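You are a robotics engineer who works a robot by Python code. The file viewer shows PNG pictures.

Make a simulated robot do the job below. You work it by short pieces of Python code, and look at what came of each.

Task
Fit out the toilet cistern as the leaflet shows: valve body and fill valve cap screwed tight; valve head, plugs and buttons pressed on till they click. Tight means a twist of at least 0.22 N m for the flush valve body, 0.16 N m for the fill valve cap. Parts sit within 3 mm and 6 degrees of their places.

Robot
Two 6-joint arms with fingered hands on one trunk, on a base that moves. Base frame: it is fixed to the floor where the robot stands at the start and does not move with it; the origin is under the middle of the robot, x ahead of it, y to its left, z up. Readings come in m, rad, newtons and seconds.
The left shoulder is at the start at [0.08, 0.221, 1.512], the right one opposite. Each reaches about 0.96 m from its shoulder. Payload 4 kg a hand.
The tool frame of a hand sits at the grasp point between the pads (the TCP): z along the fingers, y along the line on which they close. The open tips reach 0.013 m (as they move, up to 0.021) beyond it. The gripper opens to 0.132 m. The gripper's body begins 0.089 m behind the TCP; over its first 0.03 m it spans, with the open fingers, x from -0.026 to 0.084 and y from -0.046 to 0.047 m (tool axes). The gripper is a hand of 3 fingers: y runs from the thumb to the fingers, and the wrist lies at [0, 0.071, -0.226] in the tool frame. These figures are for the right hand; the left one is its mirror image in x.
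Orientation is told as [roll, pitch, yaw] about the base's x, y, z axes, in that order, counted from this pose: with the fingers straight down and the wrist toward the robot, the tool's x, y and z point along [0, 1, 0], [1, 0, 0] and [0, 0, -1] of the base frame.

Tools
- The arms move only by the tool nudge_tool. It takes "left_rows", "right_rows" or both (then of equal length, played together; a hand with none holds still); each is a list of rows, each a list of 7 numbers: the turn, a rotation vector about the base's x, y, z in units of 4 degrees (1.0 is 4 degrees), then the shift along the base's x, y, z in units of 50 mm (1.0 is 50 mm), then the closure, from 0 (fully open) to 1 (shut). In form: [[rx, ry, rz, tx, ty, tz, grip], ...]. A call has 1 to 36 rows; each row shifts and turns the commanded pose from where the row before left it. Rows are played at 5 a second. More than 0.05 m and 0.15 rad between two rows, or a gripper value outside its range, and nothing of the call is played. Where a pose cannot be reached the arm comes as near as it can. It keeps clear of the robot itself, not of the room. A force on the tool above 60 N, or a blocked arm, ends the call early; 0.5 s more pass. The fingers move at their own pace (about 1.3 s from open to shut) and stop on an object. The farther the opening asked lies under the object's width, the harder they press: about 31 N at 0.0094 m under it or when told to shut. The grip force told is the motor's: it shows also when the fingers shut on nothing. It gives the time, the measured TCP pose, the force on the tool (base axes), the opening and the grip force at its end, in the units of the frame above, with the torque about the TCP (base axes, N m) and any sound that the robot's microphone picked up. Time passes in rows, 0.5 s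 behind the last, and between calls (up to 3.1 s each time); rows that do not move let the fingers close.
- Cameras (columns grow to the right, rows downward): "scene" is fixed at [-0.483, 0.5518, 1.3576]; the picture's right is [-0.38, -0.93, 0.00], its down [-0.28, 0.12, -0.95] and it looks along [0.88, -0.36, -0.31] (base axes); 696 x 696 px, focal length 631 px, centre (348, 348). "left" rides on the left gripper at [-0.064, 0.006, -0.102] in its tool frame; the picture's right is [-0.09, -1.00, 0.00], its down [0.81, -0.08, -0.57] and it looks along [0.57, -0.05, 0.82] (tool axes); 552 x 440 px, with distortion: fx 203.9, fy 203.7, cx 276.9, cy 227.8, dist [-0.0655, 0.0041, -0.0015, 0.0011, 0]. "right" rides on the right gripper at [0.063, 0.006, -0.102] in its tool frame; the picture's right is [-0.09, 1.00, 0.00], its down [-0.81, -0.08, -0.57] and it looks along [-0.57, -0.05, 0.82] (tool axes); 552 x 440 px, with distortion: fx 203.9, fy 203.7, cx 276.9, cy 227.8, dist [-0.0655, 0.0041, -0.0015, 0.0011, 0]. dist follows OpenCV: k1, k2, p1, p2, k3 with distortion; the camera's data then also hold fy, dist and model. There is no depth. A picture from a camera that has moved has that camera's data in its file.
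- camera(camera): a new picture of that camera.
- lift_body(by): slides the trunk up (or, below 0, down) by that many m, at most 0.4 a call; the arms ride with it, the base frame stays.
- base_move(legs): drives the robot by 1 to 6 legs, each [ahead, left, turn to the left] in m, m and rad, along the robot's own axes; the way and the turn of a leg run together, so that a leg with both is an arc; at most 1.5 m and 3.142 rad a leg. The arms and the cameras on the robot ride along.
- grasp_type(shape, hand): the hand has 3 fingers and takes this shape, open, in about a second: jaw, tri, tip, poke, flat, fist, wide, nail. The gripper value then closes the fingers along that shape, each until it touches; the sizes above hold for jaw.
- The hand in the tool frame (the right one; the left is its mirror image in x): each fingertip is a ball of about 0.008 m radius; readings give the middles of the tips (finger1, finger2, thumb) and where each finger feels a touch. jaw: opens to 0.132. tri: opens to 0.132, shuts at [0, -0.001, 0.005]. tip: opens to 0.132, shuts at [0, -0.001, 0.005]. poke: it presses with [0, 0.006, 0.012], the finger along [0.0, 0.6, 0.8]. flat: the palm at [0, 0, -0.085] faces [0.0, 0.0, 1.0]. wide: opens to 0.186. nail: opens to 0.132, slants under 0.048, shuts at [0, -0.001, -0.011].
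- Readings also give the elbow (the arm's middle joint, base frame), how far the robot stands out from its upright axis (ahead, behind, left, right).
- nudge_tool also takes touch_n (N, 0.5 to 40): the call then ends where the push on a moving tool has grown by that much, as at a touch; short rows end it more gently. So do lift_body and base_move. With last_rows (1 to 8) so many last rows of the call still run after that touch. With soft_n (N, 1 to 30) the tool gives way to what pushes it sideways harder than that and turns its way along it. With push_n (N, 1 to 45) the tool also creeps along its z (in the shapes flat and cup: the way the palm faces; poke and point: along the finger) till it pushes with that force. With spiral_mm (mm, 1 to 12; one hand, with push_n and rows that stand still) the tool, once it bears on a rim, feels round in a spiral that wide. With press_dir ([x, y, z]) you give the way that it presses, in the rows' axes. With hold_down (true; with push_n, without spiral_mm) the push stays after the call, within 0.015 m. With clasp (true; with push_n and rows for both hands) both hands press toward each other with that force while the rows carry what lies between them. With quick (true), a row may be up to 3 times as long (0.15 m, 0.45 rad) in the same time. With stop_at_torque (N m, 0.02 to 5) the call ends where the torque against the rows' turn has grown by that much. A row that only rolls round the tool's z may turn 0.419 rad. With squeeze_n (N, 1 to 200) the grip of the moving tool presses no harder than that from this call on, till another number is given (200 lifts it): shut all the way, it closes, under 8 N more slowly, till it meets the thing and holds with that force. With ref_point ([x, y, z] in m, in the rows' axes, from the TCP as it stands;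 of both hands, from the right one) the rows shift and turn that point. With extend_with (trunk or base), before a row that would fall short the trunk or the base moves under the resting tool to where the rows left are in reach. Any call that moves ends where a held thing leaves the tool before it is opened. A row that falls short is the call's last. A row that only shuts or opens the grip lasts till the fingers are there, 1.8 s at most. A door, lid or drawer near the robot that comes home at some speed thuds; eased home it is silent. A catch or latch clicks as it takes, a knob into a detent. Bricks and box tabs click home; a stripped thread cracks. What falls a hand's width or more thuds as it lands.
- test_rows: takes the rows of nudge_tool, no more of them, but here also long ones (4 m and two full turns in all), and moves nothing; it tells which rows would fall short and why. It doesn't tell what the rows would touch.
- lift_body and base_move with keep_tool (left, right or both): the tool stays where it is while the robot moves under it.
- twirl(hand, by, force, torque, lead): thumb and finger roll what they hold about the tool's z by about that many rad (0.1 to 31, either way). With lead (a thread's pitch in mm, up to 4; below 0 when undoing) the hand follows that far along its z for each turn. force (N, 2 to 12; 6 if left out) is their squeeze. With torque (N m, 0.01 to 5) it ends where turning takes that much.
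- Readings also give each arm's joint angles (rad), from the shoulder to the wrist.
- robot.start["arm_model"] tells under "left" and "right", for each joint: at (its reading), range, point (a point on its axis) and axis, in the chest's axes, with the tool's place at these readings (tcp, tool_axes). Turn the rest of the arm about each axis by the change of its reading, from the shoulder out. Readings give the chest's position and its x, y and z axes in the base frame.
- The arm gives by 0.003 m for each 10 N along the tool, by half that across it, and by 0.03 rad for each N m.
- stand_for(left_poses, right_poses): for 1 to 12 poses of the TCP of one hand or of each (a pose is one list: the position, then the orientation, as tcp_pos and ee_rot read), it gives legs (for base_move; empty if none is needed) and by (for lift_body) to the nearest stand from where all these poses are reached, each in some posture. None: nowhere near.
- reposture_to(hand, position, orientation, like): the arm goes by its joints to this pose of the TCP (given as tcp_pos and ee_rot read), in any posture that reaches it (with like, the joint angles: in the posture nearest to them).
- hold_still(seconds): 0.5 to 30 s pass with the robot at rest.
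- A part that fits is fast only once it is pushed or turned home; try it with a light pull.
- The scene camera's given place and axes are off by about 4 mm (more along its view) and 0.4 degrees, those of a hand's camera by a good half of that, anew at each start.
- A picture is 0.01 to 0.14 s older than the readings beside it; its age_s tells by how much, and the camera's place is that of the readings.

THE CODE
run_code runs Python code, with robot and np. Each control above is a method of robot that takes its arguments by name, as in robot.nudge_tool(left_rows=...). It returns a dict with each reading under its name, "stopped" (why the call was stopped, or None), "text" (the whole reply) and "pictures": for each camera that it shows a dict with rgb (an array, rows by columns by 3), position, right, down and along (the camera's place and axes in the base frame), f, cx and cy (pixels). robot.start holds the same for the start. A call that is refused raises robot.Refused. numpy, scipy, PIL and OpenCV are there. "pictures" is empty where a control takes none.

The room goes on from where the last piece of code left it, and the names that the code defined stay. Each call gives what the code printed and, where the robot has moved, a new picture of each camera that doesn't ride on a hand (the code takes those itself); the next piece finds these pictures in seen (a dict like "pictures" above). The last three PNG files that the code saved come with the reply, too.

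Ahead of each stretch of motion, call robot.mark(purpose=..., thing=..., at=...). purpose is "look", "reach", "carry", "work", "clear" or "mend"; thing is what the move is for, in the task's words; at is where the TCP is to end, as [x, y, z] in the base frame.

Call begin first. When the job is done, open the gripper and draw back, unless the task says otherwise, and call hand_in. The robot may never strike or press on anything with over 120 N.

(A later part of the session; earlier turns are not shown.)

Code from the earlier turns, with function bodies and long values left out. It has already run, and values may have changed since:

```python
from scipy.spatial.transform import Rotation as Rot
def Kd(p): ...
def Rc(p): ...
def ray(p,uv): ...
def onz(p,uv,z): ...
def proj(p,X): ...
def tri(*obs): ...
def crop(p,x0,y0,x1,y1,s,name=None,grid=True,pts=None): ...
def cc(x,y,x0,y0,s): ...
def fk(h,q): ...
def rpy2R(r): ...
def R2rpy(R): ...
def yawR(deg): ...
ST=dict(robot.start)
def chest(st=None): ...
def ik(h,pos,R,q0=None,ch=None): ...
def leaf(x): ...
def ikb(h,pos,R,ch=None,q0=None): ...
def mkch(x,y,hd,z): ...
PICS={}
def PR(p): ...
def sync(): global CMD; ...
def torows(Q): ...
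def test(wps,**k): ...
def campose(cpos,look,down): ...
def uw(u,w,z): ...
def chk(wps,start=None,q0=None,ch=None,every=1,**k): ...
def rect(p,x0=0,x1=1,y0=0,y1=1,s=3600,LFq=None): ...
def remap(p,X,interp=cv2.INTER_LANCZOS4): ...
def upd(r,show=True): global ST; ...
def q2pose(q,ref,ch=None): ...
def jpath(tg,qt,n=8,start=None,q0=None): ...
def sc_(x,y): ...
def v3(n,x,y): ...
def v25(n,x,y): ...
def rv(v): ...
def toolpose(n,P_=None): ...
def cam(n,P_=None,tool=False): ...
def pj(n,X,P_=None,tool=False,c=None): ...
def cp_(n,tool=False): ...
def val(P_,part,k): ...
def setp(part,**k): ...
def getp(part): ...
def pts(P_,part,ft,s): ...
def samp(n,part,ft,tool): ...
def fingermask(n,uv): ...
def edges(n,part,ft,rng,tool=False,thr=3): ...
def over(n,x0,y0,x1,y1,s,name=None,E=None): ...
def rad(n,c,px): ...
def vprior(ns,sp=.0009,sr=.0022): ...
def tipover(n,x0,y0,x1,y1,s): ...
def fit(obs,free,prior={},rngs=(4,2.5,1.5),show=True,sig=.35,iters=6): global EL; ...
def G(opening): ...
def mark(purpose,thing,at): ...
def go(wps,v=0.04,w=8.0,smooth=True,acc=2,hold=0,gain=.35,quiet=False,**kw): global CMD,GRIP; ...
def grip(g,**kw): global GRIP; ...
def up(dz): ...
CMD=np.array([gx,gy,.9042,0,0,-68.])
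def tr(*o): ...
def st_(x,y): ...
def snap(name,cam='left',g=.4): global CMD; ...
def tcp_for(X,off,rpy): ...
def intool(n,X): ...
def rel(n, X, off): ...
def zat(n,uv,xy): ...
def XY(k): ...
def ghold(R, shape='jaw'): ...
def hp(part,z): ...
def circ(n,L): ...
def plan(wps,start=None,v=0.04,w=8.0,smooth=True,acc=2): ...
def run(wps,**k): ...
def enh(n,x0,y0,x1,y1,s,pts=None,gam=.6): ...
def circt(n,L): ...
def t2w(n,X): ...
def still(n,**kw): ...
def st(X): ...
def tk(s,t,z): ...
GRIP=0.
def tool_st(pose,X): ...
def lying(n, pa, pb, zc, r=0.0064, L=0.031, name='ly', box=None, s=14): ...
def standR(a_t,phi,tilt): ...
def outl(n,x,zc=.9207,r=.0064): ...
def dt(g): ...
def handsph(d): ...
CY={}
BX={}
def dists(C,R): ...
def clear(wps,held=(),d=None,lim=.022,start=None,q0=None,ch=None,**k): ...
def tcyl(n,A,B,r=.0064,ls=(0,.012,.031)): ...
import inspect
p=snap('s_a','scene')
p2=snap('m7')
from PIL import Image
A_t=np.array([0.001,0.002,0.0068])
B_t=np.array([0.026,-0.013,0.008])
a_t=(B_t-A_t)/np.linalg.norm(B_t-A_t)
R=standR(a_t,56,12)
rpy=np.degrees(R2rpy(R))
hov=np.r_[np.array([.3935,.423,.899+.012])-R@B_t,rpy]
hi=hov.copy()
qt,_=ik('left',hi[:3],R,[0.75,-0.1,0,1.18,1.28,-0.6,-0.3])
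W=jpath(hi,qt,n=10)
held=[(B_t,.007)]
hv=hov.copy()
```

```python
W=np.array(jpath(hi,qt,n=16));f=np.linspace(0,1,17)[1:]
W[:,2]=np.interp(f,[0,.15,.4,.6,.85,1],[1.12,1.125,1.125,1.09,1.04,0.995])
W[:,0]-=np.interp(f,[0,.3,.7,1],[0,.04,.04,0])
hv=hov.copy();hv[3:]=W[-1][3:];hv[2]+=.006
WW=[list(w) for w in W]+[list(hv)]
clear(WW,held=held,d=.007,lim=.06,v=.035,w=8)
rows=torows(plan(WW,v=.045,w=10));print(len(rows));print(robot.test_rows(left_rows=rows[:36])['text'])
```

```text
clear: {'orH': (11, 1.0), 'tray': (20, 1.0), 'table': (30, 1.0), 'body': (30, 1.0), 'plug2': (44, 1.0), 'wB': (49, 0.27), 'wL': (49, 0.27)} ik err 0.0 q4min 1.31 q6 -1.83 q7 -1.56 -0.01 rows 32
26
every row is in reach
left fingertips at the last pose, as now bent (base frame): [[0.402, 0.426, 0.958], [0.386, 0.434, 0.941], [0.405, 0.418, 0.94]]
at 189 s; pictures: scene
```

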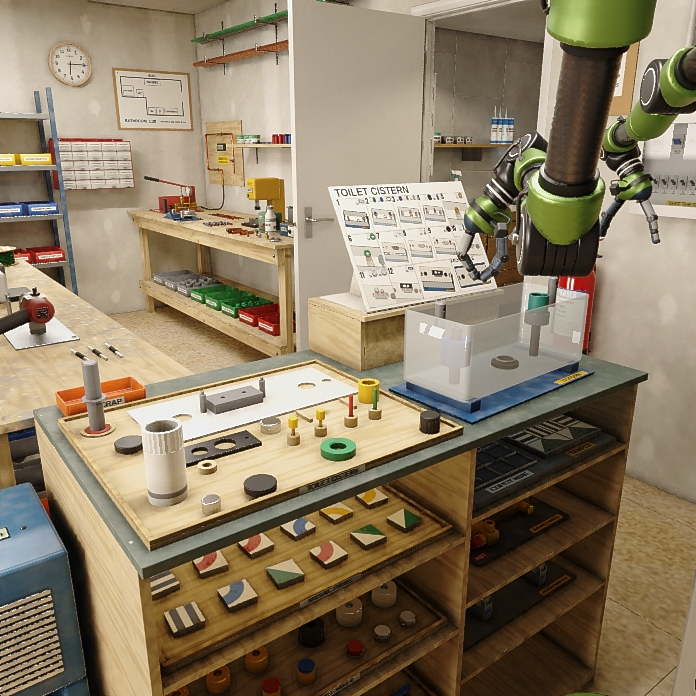

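```python
hv[2]+=.004
WW=[list(w) for w in W]+[list(hv)]
mark('mend','valve head',list(hv[:3]))
go(WW,v=.035,w=8)
snap('h1');snap('h1s','scene')
Image.fromarray(PICS['h1']['rgb']).resize((1104,880),Image.LANCZOS).save('a.png')
u,v=pj('h1s',[.3935,.423,.92]).astype(int);enh('h1s',u-50,v-50,u+50,v+40,10).save('b.png')
```

```text
t 196.1 pos [0.3959 0.4224 0.9498] rpy [-73.05 -30.25 137.4 ] F [-0.9, 0.6, 1.1] M [-0.01, 0.02, -0.01] open 0.0026 gf 6.1 | stopped: None | left joints allow a turn about the tool's z of: [4.014, -1.571]
   touch [None, [0.0086, 0.0045, 0.0078], [0.0029, -0.0049, 0.0056]]
   err mm [ 0.9  1.1 -1.3] deg [0.03 0.45 0.02] q [0.731, -0.148, 0.0, 1.351, 1.157, -0.658, -0.176] chest z 1.5783
  snap h1 cam-derived - cmd [ 0.8  0.9 -0.4] [ 0.14  0.45 -0.08]
at 196 s; pictures: scene, a.png, b.png
```

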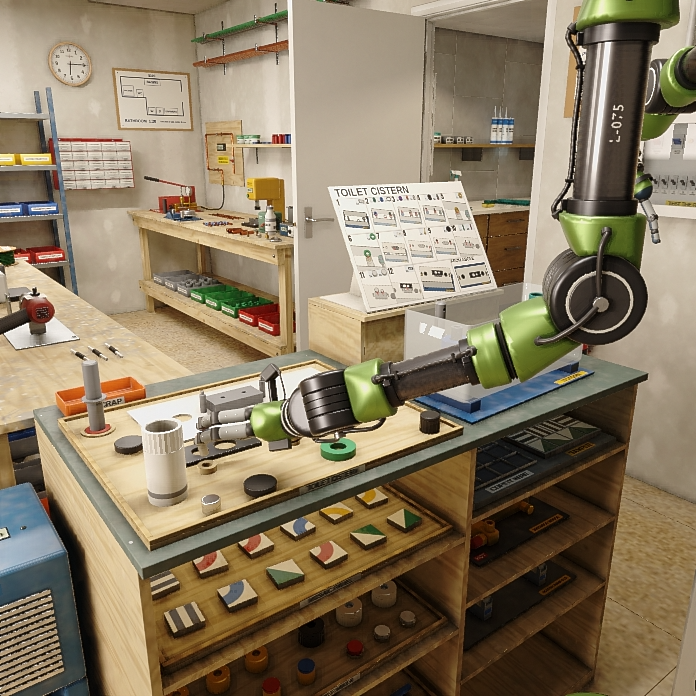

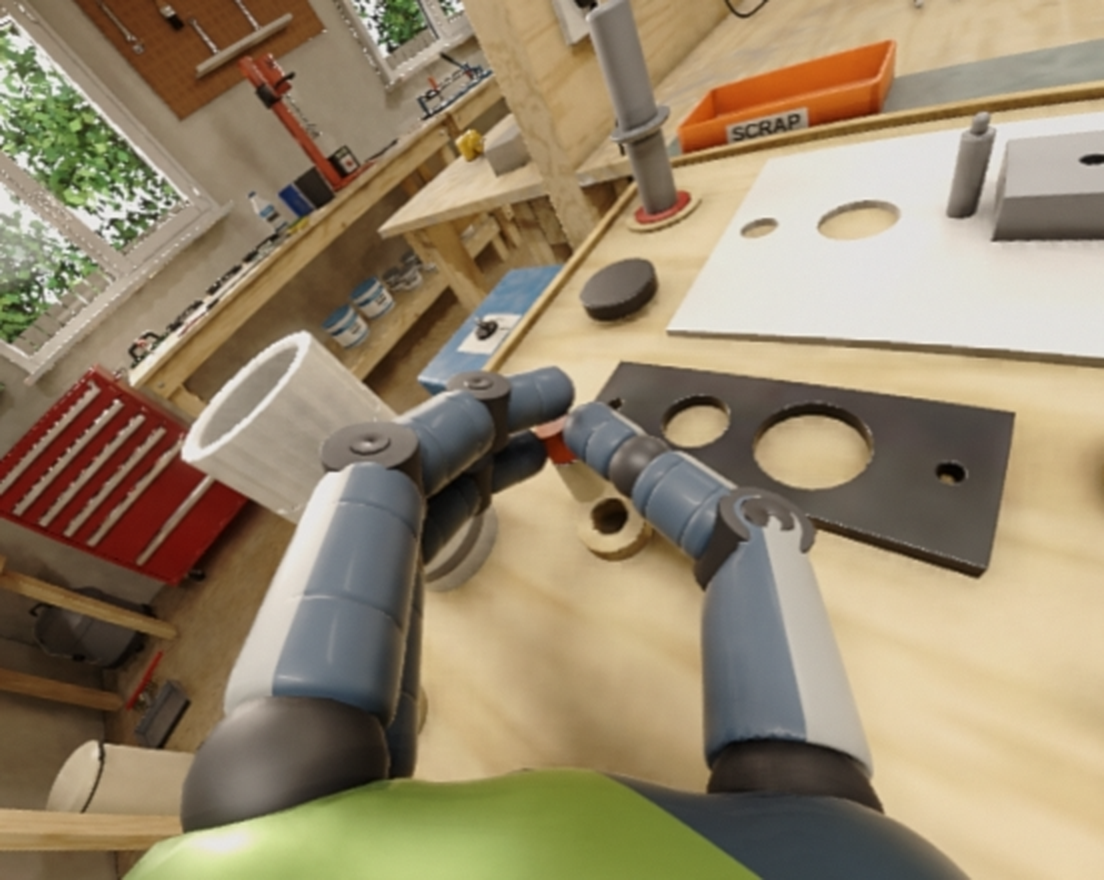

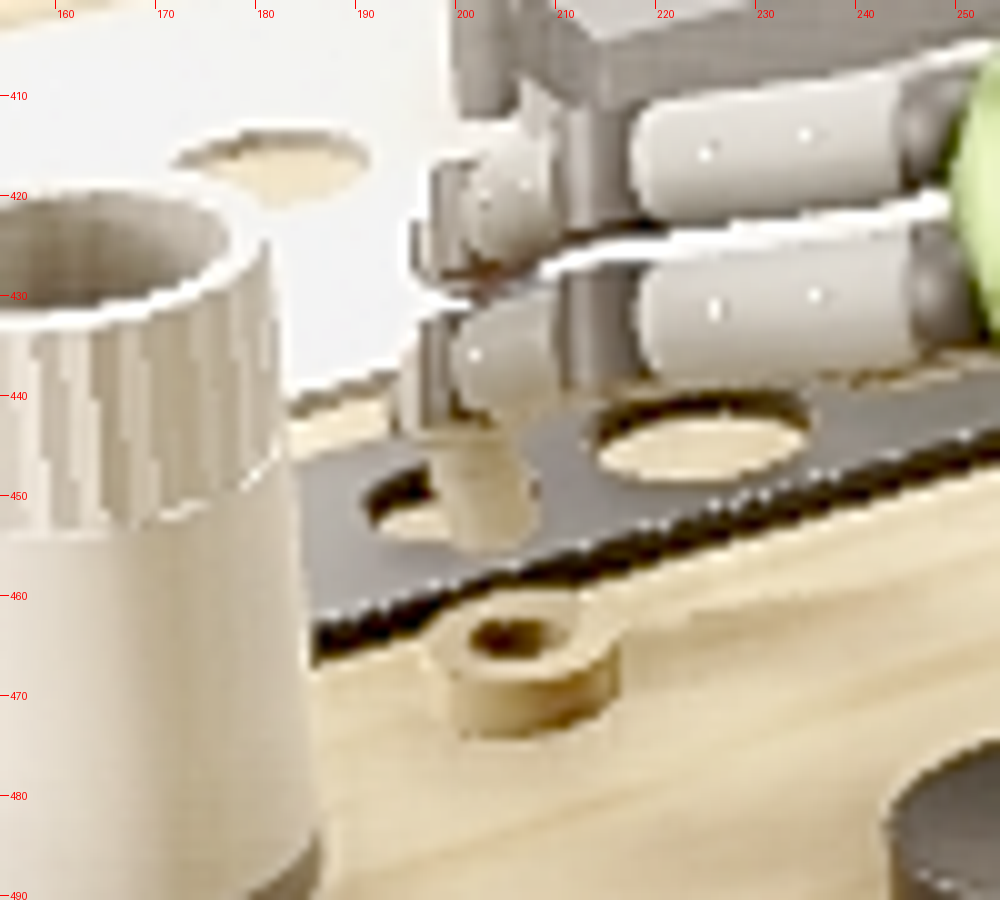

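```python
t,Rt=toolpose('h1');print(t,ST['left_elbow'] if 'left_elbow' in ST else [k for k in ST])
th=np.linspace(0,2*np.pi,30)[:,None]
def ring(c,r): return np.array(c)+r*np.c_[np.cos(th),np.sin(th),0*th]
def cylpts(A,B,r,ls):
    a=(B-A)/np.linalg.norm(B-A);b=np.cross(a,[0.3,0.2,1]);b/=np.linalg.norm(b);c=np.cross(a,b)
    return np.vstack([A+a*l+r*(np.cos(th)*b+np.sin(th)*c) for l in ls])
Hw=cylpts(t+Rt@A_t,t+Rt@B_t,.0064,(0,.0295))
HH=np.vstack([ring([.3935,.423,.899],.0075),ring([.3935,.423,.899],.0145)])
enh('h1',255,200,335,290,10,pts=pj('h1',np.vstack([Hw,HH]))).save('a.png')
enh('h1s',185,420,230,480,15,pts=pj('h1s',np.vstack([Hw,HH]))).save('b.png')
print(t+Rt@B_t)
```

```text
[0.3955 0.4218 0.9508] [0.06, 0.0235, 1.2008]
[0.3938 0.4236 0.9208]
at 196 s; pictures: a.png, b.png
```

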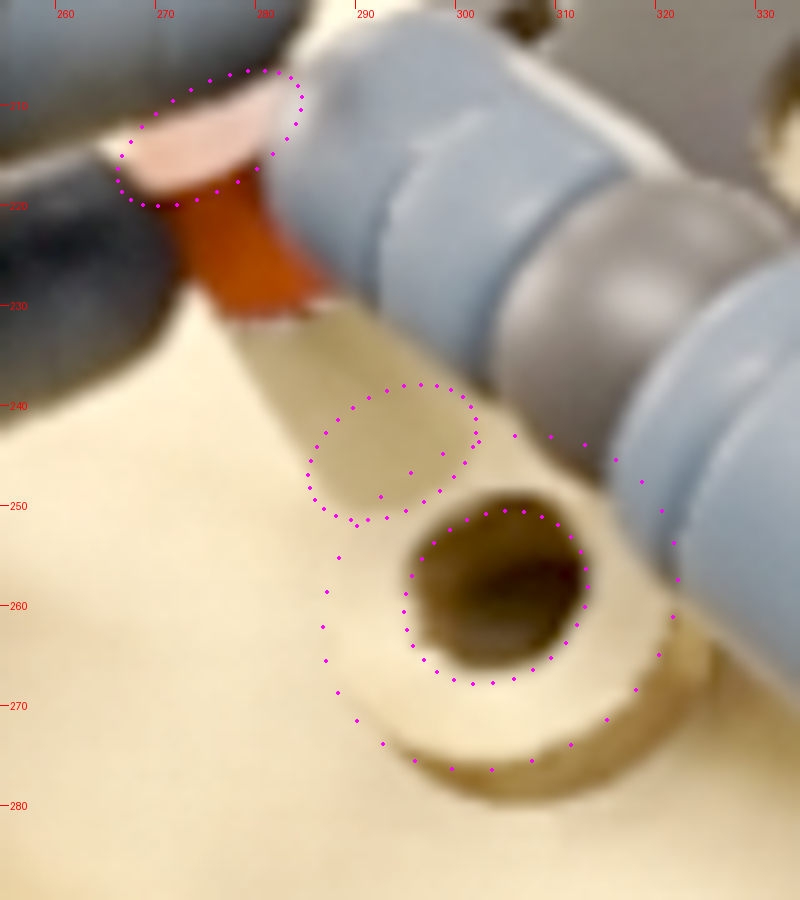

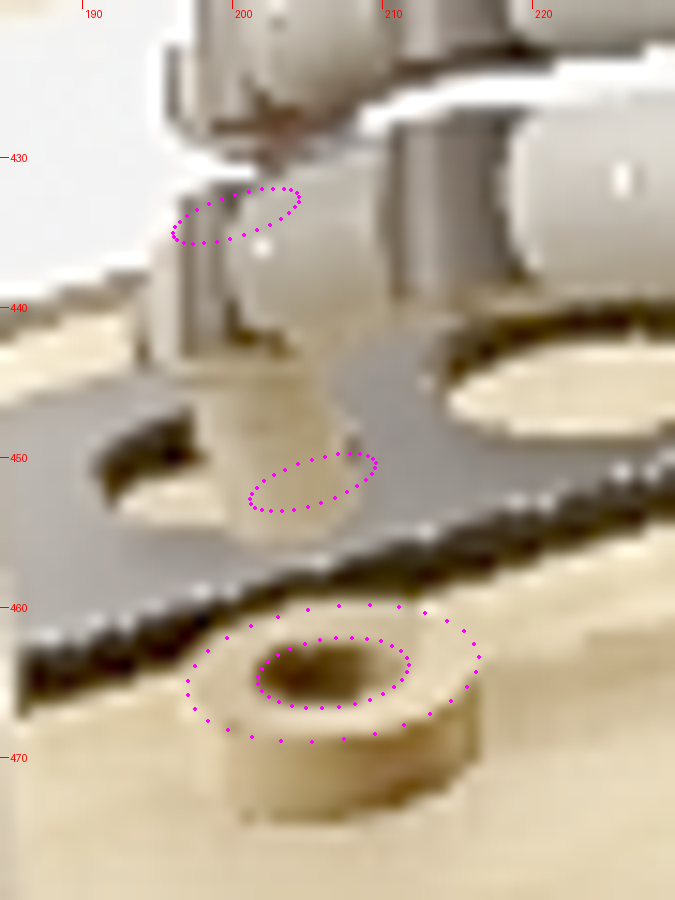

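```python
X,e=tr(('h1',(293.4,243.8)),('h1s',(203.7,454.0)));print(X,e,Rt.T@(X-t))
print(pj('h1',t+Rt@B_t),pj('h1',[.3935,.423,.899]))
Hc=onz(cp_('h1'),(304.2,257.7),.899);print(Hc)
Bn=Rt.T@(X-t)
for L in (.031,.032):
    # orange end on its ray, L from the tip
    o,v=ray(cp_('h1'),(275.3,212.3));s=np.linspace(.1,.15,5001);Pp=o+s[:,None]*v;dd=np.linalg.norm(Pp-X,axis=1);i=np.where(np.diff(np.sign(dd-L)))[0]
    for j in i: print(L,(Rt.T@(Pp[j]-t)).round(4),((X-Pp[j])/L).round(2))
enh('h1s',185,420,230,480,15,gam=1.2).save('b.png')
print(ST['left_fingertips'],(np.array(ST['left_fingertips'])-t)@Rt)
```

```text
[0.3946 0.4265 0.9169] [0.0004, 0.0004] [ 0.0291 -0.0138  0.0117]
[293.4442 244.2849] [303.9568 259.0311]
[0.3945 0.4237 0.899 ]
0.031 [0.0024 0.0019 0.0102] [-0.13 -0.16 -0.98]
0.032 [0.0014 0.002  0.0085] [-0.11 -0.11 -0.99]
[[-0.0122, 0.0038, 0.0037], [0.0122, 0.0096, 0.0066], [0.0, -0.0101, 0.0046]] [[ 0.9603 -0.4631 -0.3183]
 [ 0.9451 -0.4737 -0.3012]
 [ 0.9513 -0.4785 -0.3231]]
at 196 s; pictures: b.png
```

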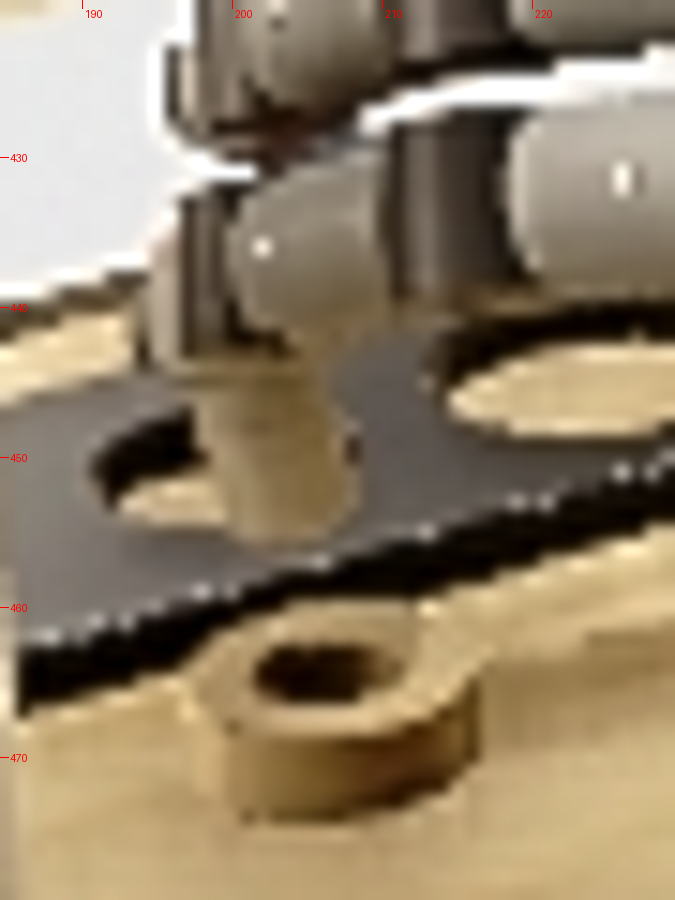

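```python
B_t=np.array([0.0288,-0.0138,0.0113]);A_t=np.array([.0014,.002,.0085])
tg=CMD.copy();tg[0]+=-.0003;tg[1]+=-.0027;tg[2]-=.0135
mark('mend','valve head',list(tg[:3]))
go([list(tg)],v=.008,gain=0)
snap('h2',g=0);snap('h2s','scene')
t,Rt=toolpose('h2')
Hw=cylpts(t+Rt@A_t,t+Rt@B_t,.0064,(0,.0315))
enh('h2',255,200,335,290,10,pts=pj('h2',np.vstack([Hw,HH])),gam=1).save('a.png')
enh('h2s',185,430,230,480,15,pts=pj('h2s',np.vstack([Hw,HH])),gam=1).save('b.png')
print(t+Rt@B_t)
```

```text
t 197.3 pos [0.3954 0.4183 0.9366] rpy [-73.05 -30.25 137.4 ] F [0.0, 0.2, -0.7] M [-0.01, -0.01, 0.02] open 0.0029 gf 5.8 | stopped: None | left joints allow a turn about the tool's z of: [4.014, -1.571]
   touch [None, [0.0094, 0.0047, 0.0073], [0.0031, -0.0051, 0.0064]]
   err mm [ 0.3 -0.7 -0.8] deg [0.03 0.45 0.02] q [0.726, -0.138, 0.0, 1.297, 1.21, -0.637, -0.237] chest z 1.5783
  snap h2 cam-derived - cmd [-0.1  1.2 -0.4] [ 0.1   0.44 -0.03]
[0.394  0.4239 0.9035]
at 197 s; pictures: scene, a.png, b.png
```

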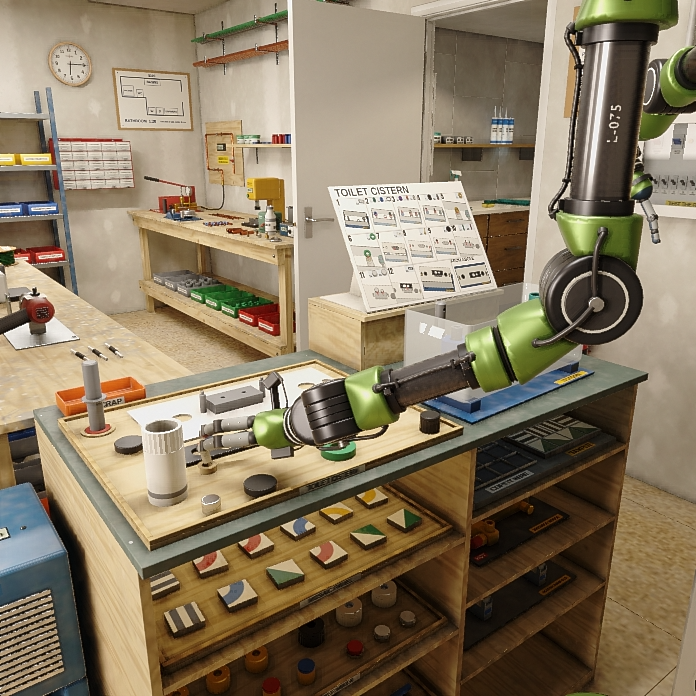

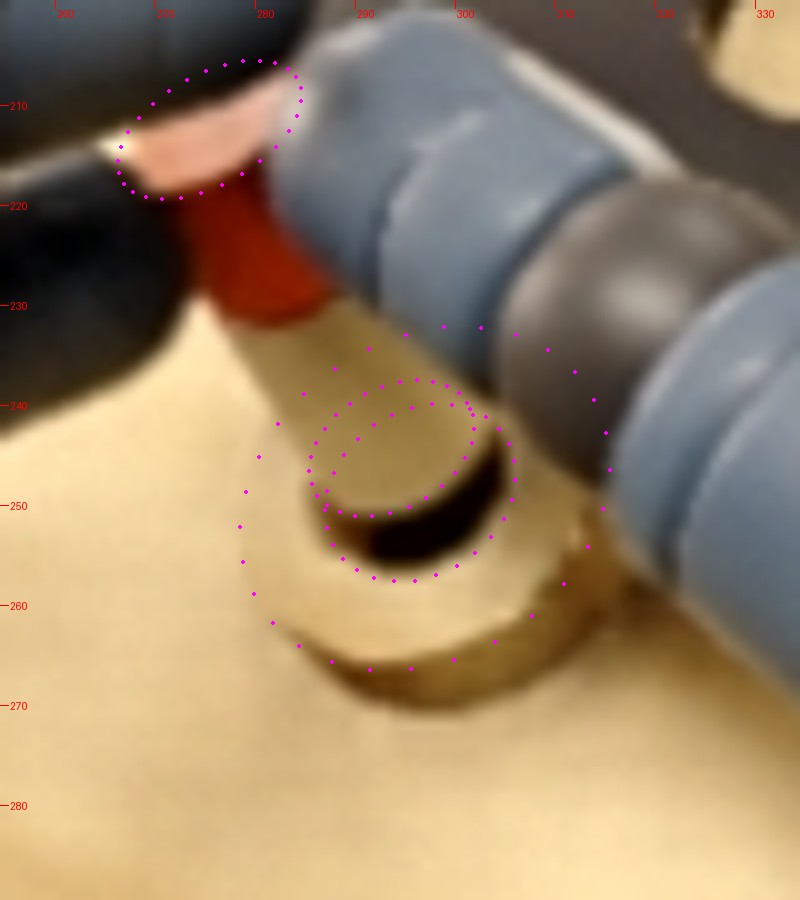

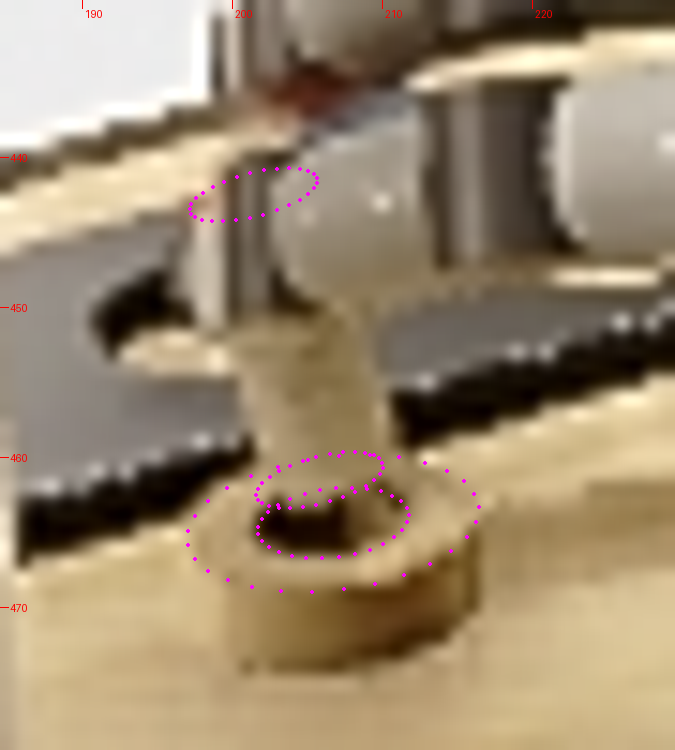

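```python
tg=CMD.copy();tg[2]-=.0115;tg[:2]-=.0005
go([list(tg)],v=.003,acc=0,touch_n=2.5,gain=0)
snap('h3',g=0);snap('h3s','scene')
t,Rt=toolpose('h3')
Hw=cylpts(t+Rt@A_t,t+Rt@B_t,.0064,(0,.0315))
enh('h3',255,200,335,290,10,pts=pj('h3',np.vstack([Hw,HH])),gam=1).save('a.png')
enh('h3s',185,430,230,480,15,pts=pj('h3s',np.vstack([Hw,HH])),gam=1).save('b.png')
print(t+Rt@B_t)
```

```text
t 198.6 pos [0.3944 0.4182 0.9258] rpy [-73.05 -30.25 137.4 ] F [0.6, -0.8, -0.2] M [0.01, 0.0, 0.02] open 0.0029 gf 5.9 | stopped: None | left joints allow a turn about the tool's z of: [4.014, -1.571]
   touch [None, [0.0084, 0.0049, 0.008], [0.0039, -0.0043, 0.0059]]
   err mm [-0.2 -0.3 -0.1] deg [0.03 0.45 0.02] q [0.728, -0.12, 0.0, 1.241, 1.258, -0.625, -0.3] chest z 1.5783
  snap h3 cam-derived - cmd [0.2 0.8 0.5] [ 0.16  0.49 -0.06]
[0.3937 0.4232 0.8926]
at 199 s; pictures: scene, a.png, b.png
```

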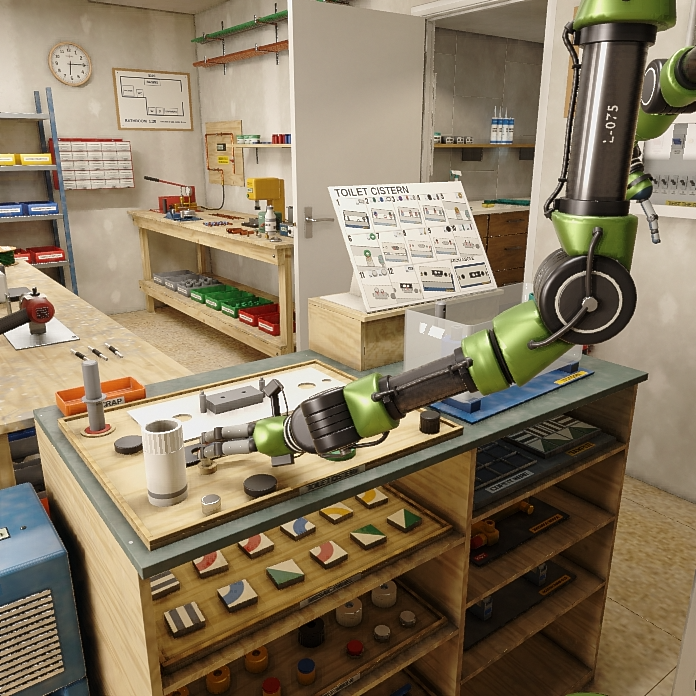

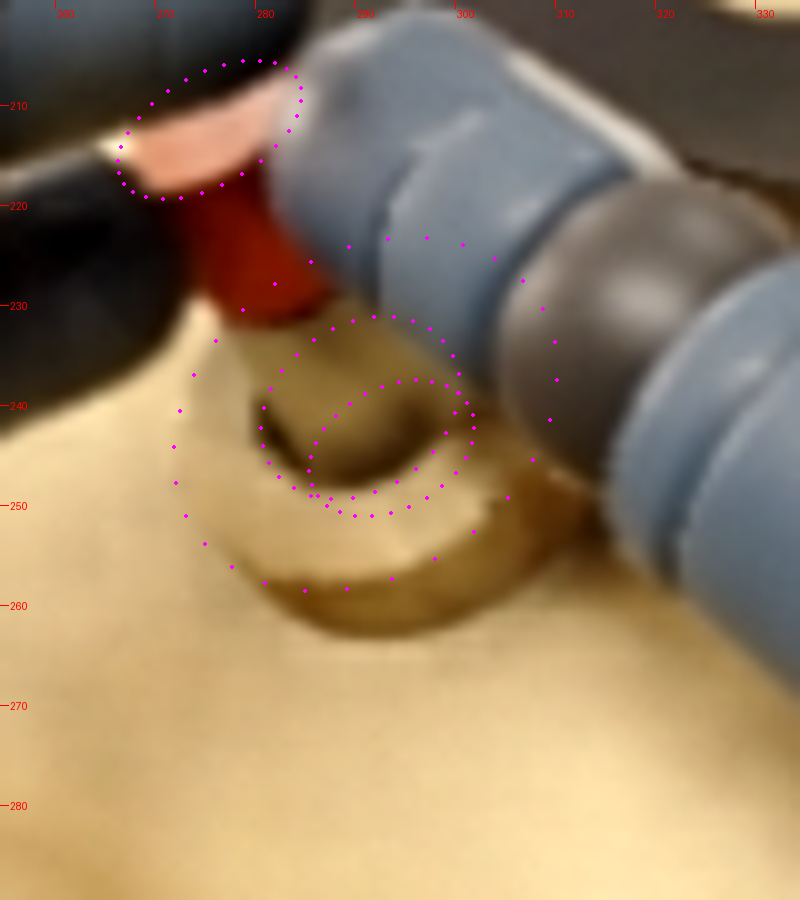

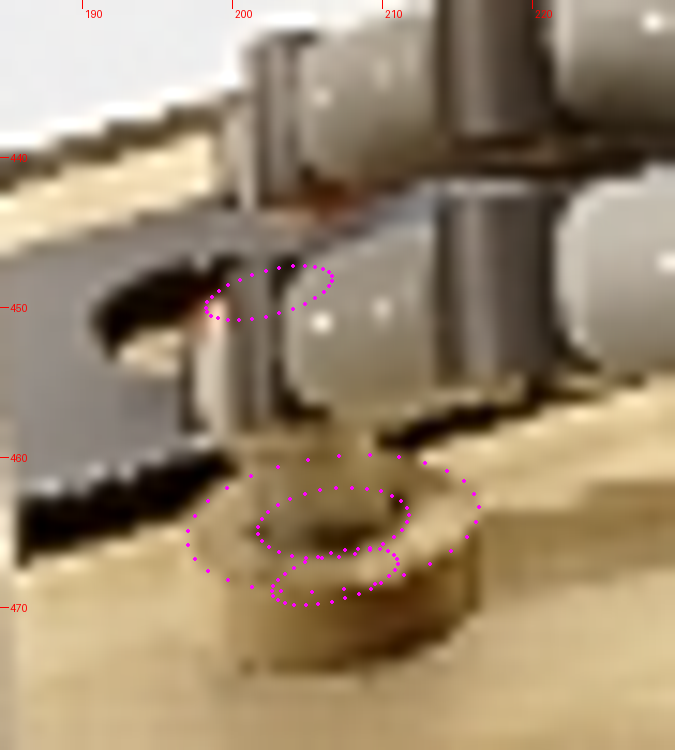

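```python
CY['head']=[.3935,.423,.0075,.89,.922]
Rn=PR(CMD);g28=G(.030);print(g28)
back=CMD.copy();back[:3]+=-Rn[:,2]*.022+np.array([0,0,.03])
for yw in (-85,-95,-105):
    top=np.array(tcp_for([.3935,.423,.965],[0,.0035,0],[0,0,yw]))
    qt,e=ikb('left',top[:3],PR(top));print(yw,qt.round(2),e)
top=np.array(tcp_for([.3935,.423,.965],[0,.0035,0],[0,0,-95]))
qt,e=ikb('left',top[:3],PR(top))
W=np.array(jpath(top,qt,n=10,start=back))
print(W.round(3))
```

```text
0.7602996254681648
-85 [ 0.5   0.21  0.    1.39 -0.57 -1.18 -2.14] 2.7911715652375618e-08
-95 [ 0.52  0.18  0.    1.42 -0.49 -1.09 -2.32] 2.8394669142075537e-12
-105 [ 0.54  0.16  0.    1.45 -0.38 -1.01 -2.53] 2.396949073785957e-09
[[  0.415   0.398   0.98  -78.372 -47.324 127.597]
 [  0.445   0.388   0.991 -78.58  -64.673 114.348]
 [  0.469   0.374   0.993 -53.431 -80.068  76.449]
 [  0.485   0.36    0.987  34.872 -76.633 -24.521]
 [  0.49    0.351   0.975  46.4   -61.147 -49.194]
 [  0.485   0.348   0.961  43.25  -45.569 -60.238]
 [  0.471   0.355   0.949  36.021 -31.056 -68.851]
 [  0.449   0.371   0.943  26.235 -18.21  -77.148]
 [  0.422   0.396   0.947  14.172  -7.647 -85.833]
 [  0.394   0.427   0.965  -0.      0.    -95.   ]]
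at 199 s; pictures: none, as the robot has not moved
```

```python
from scipy.spatial.transform import Slerp
def spath(P0,P1,mid=(),n=16,ease=(0,1)):
    # slerp of orientation, position through mid points (arc-length by index); returns euler waypoints
    P0=np.array(P0,float);P1=np.array(P1,float);S=Slerp([0,1],Rot.from_matrix([PR(P0),PR(P1)]))
    K=np.array([P0[:3]]+[list(m) for m in mid]+[P1[:3]]);out=[];ref=P0[:6].copy()
    from scipy.interpolate import PchipInterpolator as PC
    sp=PC(np.linspace(0,1,len(K)),K)
    for t in np.linspace(0,1,n+1)[1:]:
        R=S(np.clip((t-ease[0])/(ease[1]-ease[0]),0,1)).as_matrix();e=np.degrees(R2rpy(R))
        e+=360*np.round((ref[3:6]-e)/360);ref=np.r_[sp(t),e];out.append(list(ref))
    return out
print(np.degrees(Rot.from_matrix(PR(back)@PR(top).T).magnitude()))
GRIP0=GRIP
Wj=np.array(jpath(top,qt,n=24,start=back))
Ws=spath(back,top,mid=[(.40,.40,.99),(.405,.41,.99)],n=24)
print(np.round(Ws,3)[::3])
GRIP=g28
clear([list(back)]+Ws,d=.022,lim=.05)
GRIP=GRIP0
o=chk(Ws,start=back);print(o[:,:7].round(2))
```

```text
156.3774277021715
[[  0.386   0.401   0.967 -72.664 -25.865 142.283]
 [  0.393   0.4     0.981 -68.6   -14.264 156.176]
 [  0.399   0.4     0.989 -61.999  -3.934 170.42 ]
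 [  0.402   0.401   0.99  -53.062   4.393 185.75 ]
 [  0.404   0.405   0.99  -42.092   9.934 202.418]
 [  0.405   0.41    0.99  -29.835  12.009 220.054]
 [  0.403   0.415   0.985 -17.508  10.32  237.744]
 [  0.398   0.422   0.974  -6.359   5.113 254.541]]
  clear: {'head': (6, 0.0), 'orH': (8, 0.0), 'tray': (11, 0.0), 'table': (21, 0.0), 'body': (23, 0.0), 'plug2': (28, 0.0)} ik err 0.119 q4min 1.23 q6 -0.8 q7 -0.31 3.0 rows 25
n 23 max err 0.119 q4 min 1.45 q6 min -0.79 q7 -0.09 3.0 last [ 0.81  0.07  0.    1.46  0.36 -0.73  3.  ]
[[ 0.7  -0.22  0.    1.45  1.14 -0.63 -0.09]
 [ 0.65 -0.23  0.    1.47  1.14 -0.55  0.02]
 [ 0.59 -0.24  0.    1.5   1.1  -0.45  0.22]
 [ 0.52 -0.23  0.    1.53  0.98 -0.34  0.49]
 [ 0.46 -0.23  0.    1.55  0.73 -0.26  0.88]
 [ 0.41 -0.21  0.    1.56  0.3  -0.21  1.45]
 [ 0.37 -0.2   0.    1.57 -0.16 -0.22  2.02]
 [ 0.35 -0.18  0.    1.58 -0.41 -0.26  2.37]
 [ 0.33 -0.16  0.    1.58 -0.57 -0.31  2.61]
 [ 0.31 -0.14  0.    1.57 -0.68 -0.38  2.83]
 [ 0.3  -0.11  0.    1.57 -0.74 -0.46  3.  ]
 [ 0.32 -0.08  0.    1.59 -0.64 -0.54  3.  ]
 [ 0.35 -0.05  0.    1.61 -0.54 -0.61  3.  ]
 [ 0.39 -0.03  0.    1.62 -0.44 -0.67  3.  ]
 [ 0.43 -0.01  0.    1.63 -0.34 -0.72  3.  ]
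 [ 0.47  0.01  0.    1.63 -0.26 -0.75  3.  ]
 [ 0.52  0.02  0.    1.63 -0.17 -0.78  3.  ]
 [ 0.58  0.04  0.    1.62 -0.07 -0.79  3.  ]
 [ 0.64  0.05  0.    1.59  0.03 -0.79  3.  ]
 [ 0.7   0.05  0.    1.56  0.14 -0.78  3.  ]
 [ 0.75  0.06  0.    1.52  0.25 -0.76  3.  ]
 [ 0.79  0.06  0.    1.48  0.33 -0.74  3.  ]
 [ 0.81  0.07  0.    1.46  0.36 -0.73  3.  ]]
at 199 s; pictures: none, as the robot has not moved
```

```python
from scipy.interpolate import PchipInterpolator as PC
def repos(W,P0,K):
    W=np.array(W,float).copy();K=np.array([list(P0[:3])]+[list(k) for k in K]+[W[-1,:3]]);sp=PC(np.linspace(0,1,len(K)),K)
    W[:,:3]=sp(np.linspace(0,1,len(W)+1)[1:]);return [list(w) for w in W]
Wr=repos(Wj,back,[(.41,.39,.995),(.43,.39,1.0),(.42,.405,.995)])
GRIP=g28
clear([list(back)]+Wr,d=.022,lim=.05,w=10)
rows=torows(plan([list(back)]+Wr,w=10));GRIP=GRIP0
print(len(rows),robot.test_rows(left_rows=rows[:36])['text'])
o=chk(Wr,start=back,w=10);print(o[:,:7].round(2))
```

```text
clear: {'head': (6, 0.0), 'orH': (8, 0.0), 'tray': (11, 0.0), 'body': (17, 0.76), 'table': (21, 0.0), 'plug2': (28, 0.0)} ik err 0.0 q4min 1.23 q6 -1.13 q7 -2.32 -0.17 rows 27
27 every row is in reach
left fingertips at the last pose, as now bent (base frame): [[0.382, 0.424, 0.961], [0.405, 0.416, 0.96], [0.395, 0.437, 0.961]]
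n 25 max err 0.0 q4 min 1.42 q6 min -1.13 q7 -2.32 -0.18 last [ 0.52  0.18  0.    1.42 -0.49 -1.09 -2.32]
[[ 0.73 -0.22  0.    1.45  1.12 -0.67 -0.18]
 [ 0.74 -0.22  0.    1.45  1.08 -0.7  -0.26]
 [ 0.75 -0.22  0.    1.46  1.02 -0.73 -0.38]
 [ 0.77 -0.21  0.    1.48  0.95 -0.77 -0.5 ]
 [ 0.79 -0.2   0.    1.49  0.89 -0.81 -0.62]
 [ 0.81 -0.18  0.    1.49  0.82 -0.85 -0.75]
 [ 0.82 -0.16  0.    1.49  0.75 -0.89 -0.86]
 [ 0.83 -0.14  0.    1.5   0.68 -0.92 -0.97]
 [ 0.84 -0.11  0.    1.5   0.62 -0.95 -1.09]
 [ 0.83 -0.08  0.    1.5   0.56 -0.97 -1.2 ]
 [ 0.83 -0.06  0.    1.51  0.49 -0.99 -1.31]
 [ 0.82 -0.04  0.    1.52  0.44 -1.01 -1.39]
 [ 0.82 -0.03  0.    1.52  0.41 -1.02 -1.43]
 [ 0.81 -0.03  0.    1.53  0.39 -1.03 -1.47]
 [ 0.81 -0.01  0.    1.54  0.33 -1.04 -1.54]
 [ 0.79  0.02  0.    1.55  0.26 -1.07 -1.65]
 [ 0.77  0.04  0.    1.55  0.18 -1.09 -1.75]
 [ 0.75  0.07  0.    1.56  0.1  -1.11 -1.85]
 [ 0.71  0.09  0.    1.56  0.01 -1.12 -1.94]
 [ 0.68  0.11  0.    1.55 -0.08 -1.13 -2.03]
 [ 0.64  0.13  0.    1.54 -0.17 -1.13 -2.12]
 [ 0.6   0.15  0.    1.51 -0.27 -1.12 -2.2 ]
 [ 0.56  0.17  0.    1.47 -0.38 -1.11 -2.27]
 [ 0.53  0.18  0.    1.44 -0.45 -1.09 -2.31]
 [ 0.52  0.18  0.    1.42 -0.49 -1.09 -2.32]]
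at 199 s; pictures: scene
```

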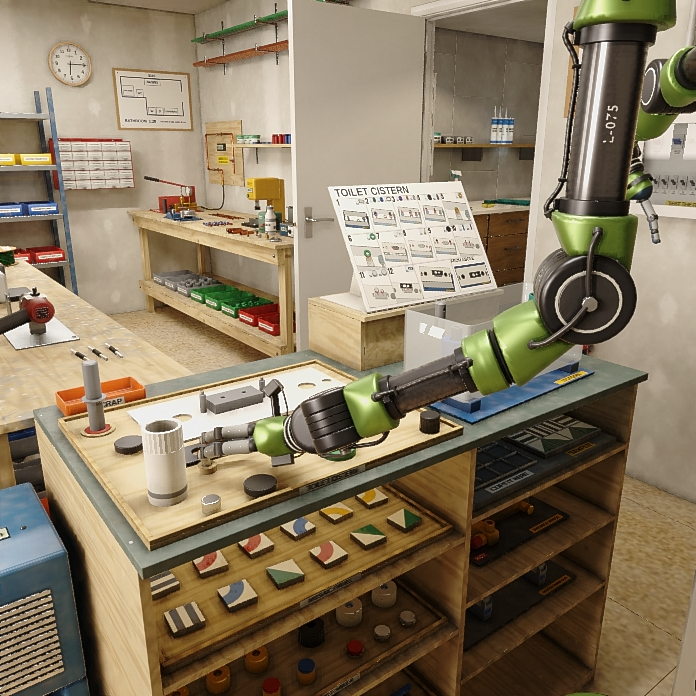

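```python
Wr=repos(Wj,back,[(.41,.385,.995),(.435,.372,1.0),(.428,.388,.997)])
GRIP=g28;clear([list(back)]+Wr,d=.022,lim=.05,w=10);GRIP=GRIP0
mark('mend','valve head',list(top[:3]))
grip(g28)
go([list(back)]+Wr,v=.025,w=10)
snap('h4');snap('h4s','scene')
Image.fromarray(PICS['h4']['rgb']).resize((1104,880),Image.LANCZOS).save('a.png')
enh('h4s',185,430,230,480,15,gam=1).save('b.png')
```

```text
clear: {'head': (6, 0.0), 'orH': (8, 0.0), 'tray': (11, 0.0), 'table': (21, 0.0), 'body': (23, 0.0), 'plug2': (28, 0.0)} ik err 0.0 q4min 1.23 q6 -1.14 q7 -2.32 -0.17 rows 27
t 200.0 pos [0.3946 0.4179 0.9256] rpy [-73.05 -30.25 137.4 ] F [-0.5, 0.2, -0.5] M [0.0, -0.02, 0.0] open 0.0323 gf 0.1 | stopped: None | left joints allow a turn about the tool's z of: [4.014, -1.571]
   tips [[-0.0121, 0.0239, 0.0054], [0.0124, 0.0236, 0.0047], [0.0, -0.0245, 0.0036]]
Traceback (most recent call last):
  File "code98", line 5, in <module>
    go([list(back)]+Wr,v=.025,w=10)
    ~~^^^^^^^^^^^^^^^^^^^^^^^^^^^^^
  File "code27", line 7, in go
    r=robot.nudge_tool(left_rows=rows[i:i+sz],**kw);upd(r,show=(i+sz>=len(rows) or bool(r['stopped'])))
Refused: row 6 steps farther than a row can; nothing moved
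at 200 s; pictures: scene
```

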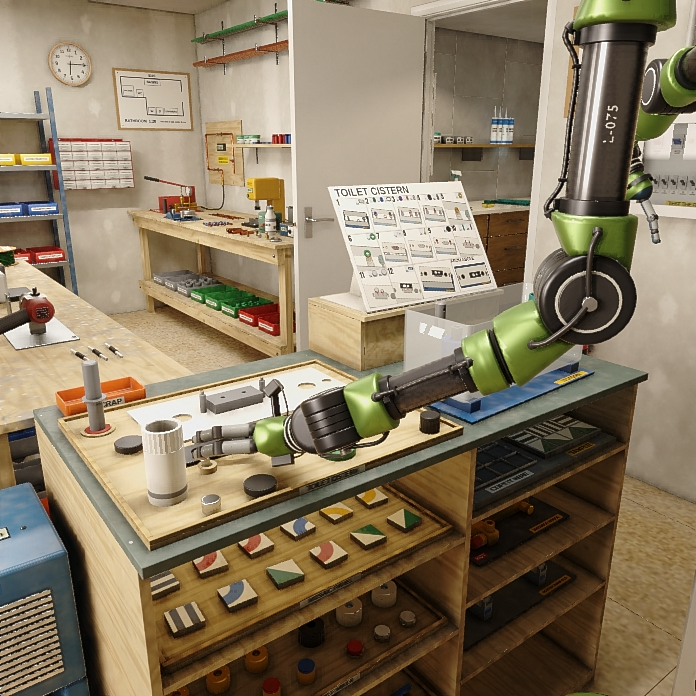

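```python
snap('h4',g=0);snap('h4s','scene')
Image.fromarray(PICS['h4']['rgb']).resize((1104,880),Image.LANCZOS).save('a.png')
enh('h4s',170,420,250,490,12,gam=1).save('b.png')
print(ST['text'] if 'text' in ST else '')
```

```text
snap h4 cam-derived - cmd [0.4 0.6 0.2] [ 0.15  0.49 -0.06]
time: 200.0
left_tcp_pos: [0.3946, 0.4179, 0.9256]
left_ee_rot: [-1.275, -0.528, 2.398]
left_force: [-0.5, 0.2, -0.5]
left_mean force: [0.01, -0.11, -0.06]
left_moment: [0.0, -0.02, 0.0]
left_opening: 0.0323
left_grip_force: 0.1
left_shape: jaw
left_fingertips: [[-0.0121, 0.0239, 0.0054], [0.0124, 0.0236, 0.0047], [0.0, -0.0245, 0.0036]]
left_joint angles: [0.728, -0.12, 0.0, 1.241, 1.258, -0.625, -0.3]
left_elbow: [0.0663, 0.038, 1.2018]
right_tcp_pos: [0.7371, -0.7133, 1.1476]
right_ee_rot: [0.001, 0.003, 0.261]
right_force: [0.4, -0.1, 0.8]
right_mean force: [-0.25, 0.12, 0.29]
right_moment: [-0.01, -0.01, 0.03]
right_opening: 0.1322
right_grip_force: 0.0
right_shape: jaw
right_fingertips: [[0.0124, 0.0739, 0.0048], [-0.012, 0.0738, 0.0045], [-0.0001, -0.0751, 0.004]]
right_joint angles: [0.728, 1.196, 0.0, 0.19, -0.469, -1.908, -0.764]
right_elbow: [0.5067, -0.5472, 1.4769]
left joints allow a turn about the tool's z of: [4.014, -1.571]
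trunk travel left (down, up): [-0.831, 0.009]
robot x, y, heading: [0.0525, -0.1934, 0.263]
stands out: [0.667, 0.29, 0.539, 0.738]
chest position: [0.0539, -0.1927, 1.5783]
chest axes: [[0.9657, 0.2597, -0.0023], [-0.2597, 0.9657, 0.0011], [0.0025, -0.0004, 1.0]]
at 200 s; pictures: a.png, b.png
```

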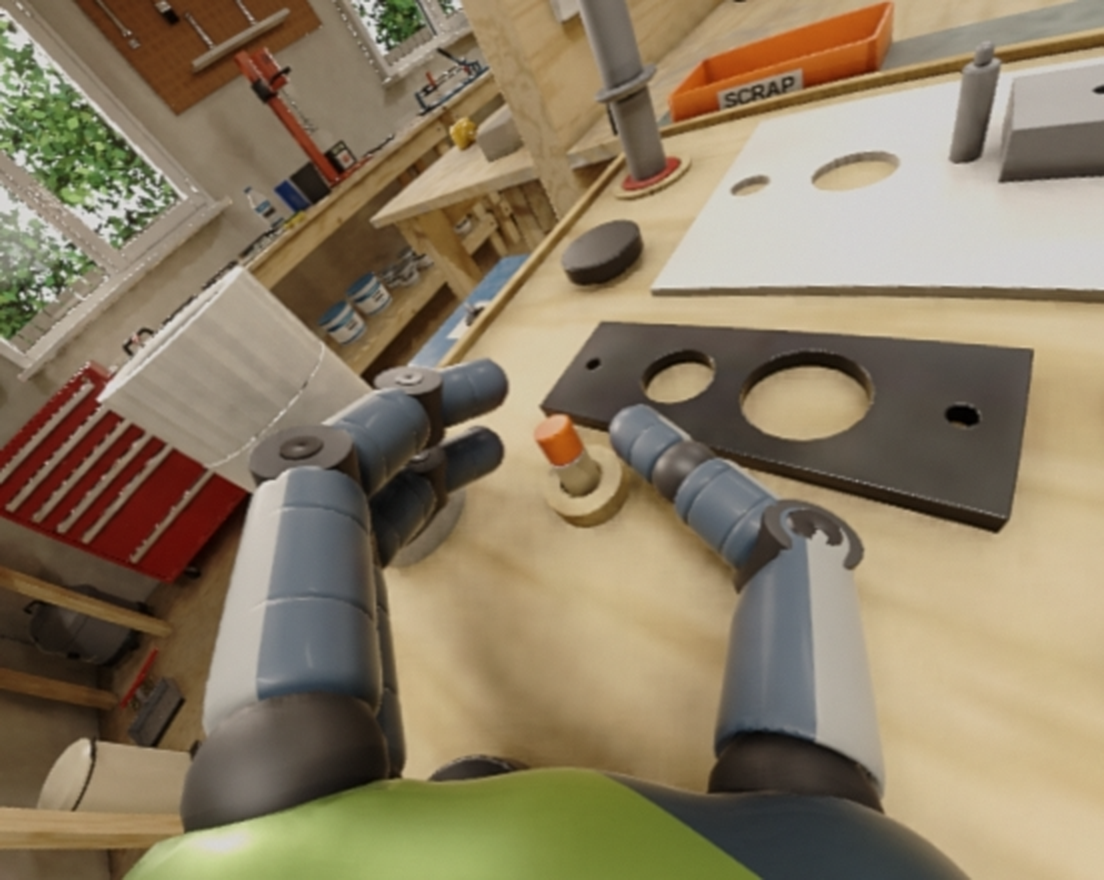

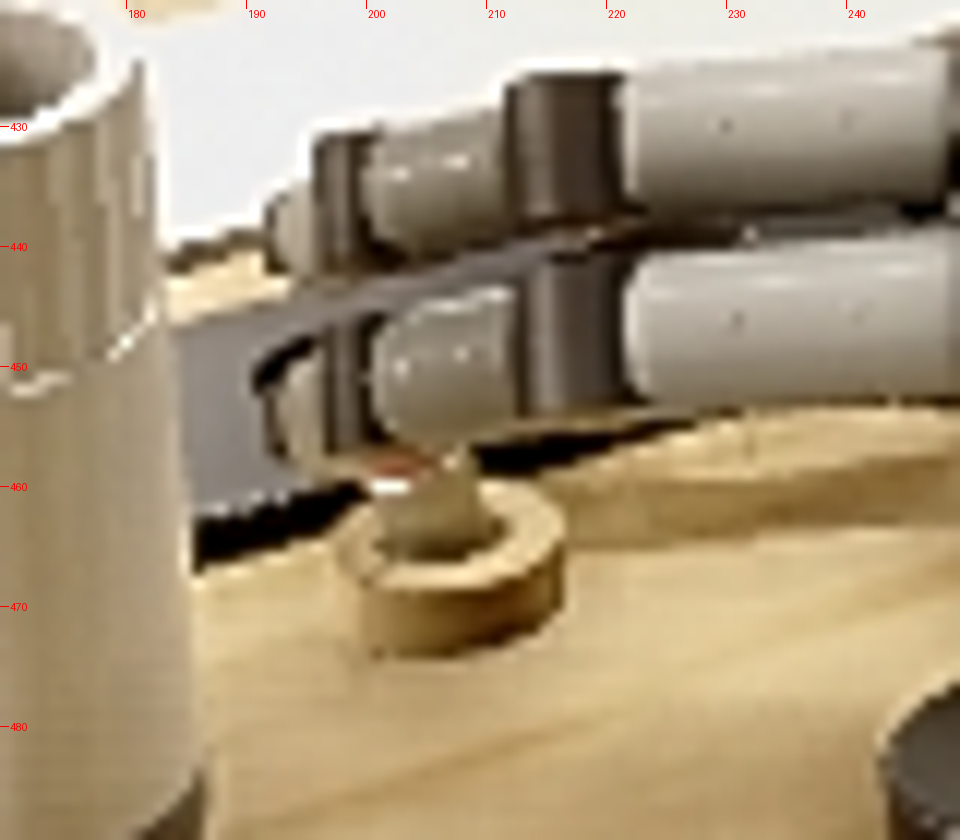

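```python
go([list(back)]+Wr,v=.025,w=8.2)
snap('h5');snap('h5s','scene')
Image.fromarray(PICS['h5']['rgb']).resize((1104,880),Image.LANCZOS).save('a.png')
enh('h5s',185,435,230,480,18,gam=1).save('b.png')
```

```text
t 207.2 pos [0.3946 0.4266 0.9646] rpy [  0.     0.17 -95.34] F [0.0, 0.4, 0.7] M [0.02, -0.02, -0.02] open 0.0323 gf 0.1 | stopped: None | left joints allow a turn about the tool's z of: [0.524, -1.92]
   err mm [ 0.8  0.1 -0.4] deg [ 0.17 -0.02 -0.34] q [0.522, 0.171, 0.0, 1.442, -0.482, -1.086, -2.335] chest z 1.5786
  snap h5 cam-derived - cmd [-0.3  0.6  0.3] [ 0.2   0.   -0.47]
at 207 s; pictures: scene, a.png, b.png
```

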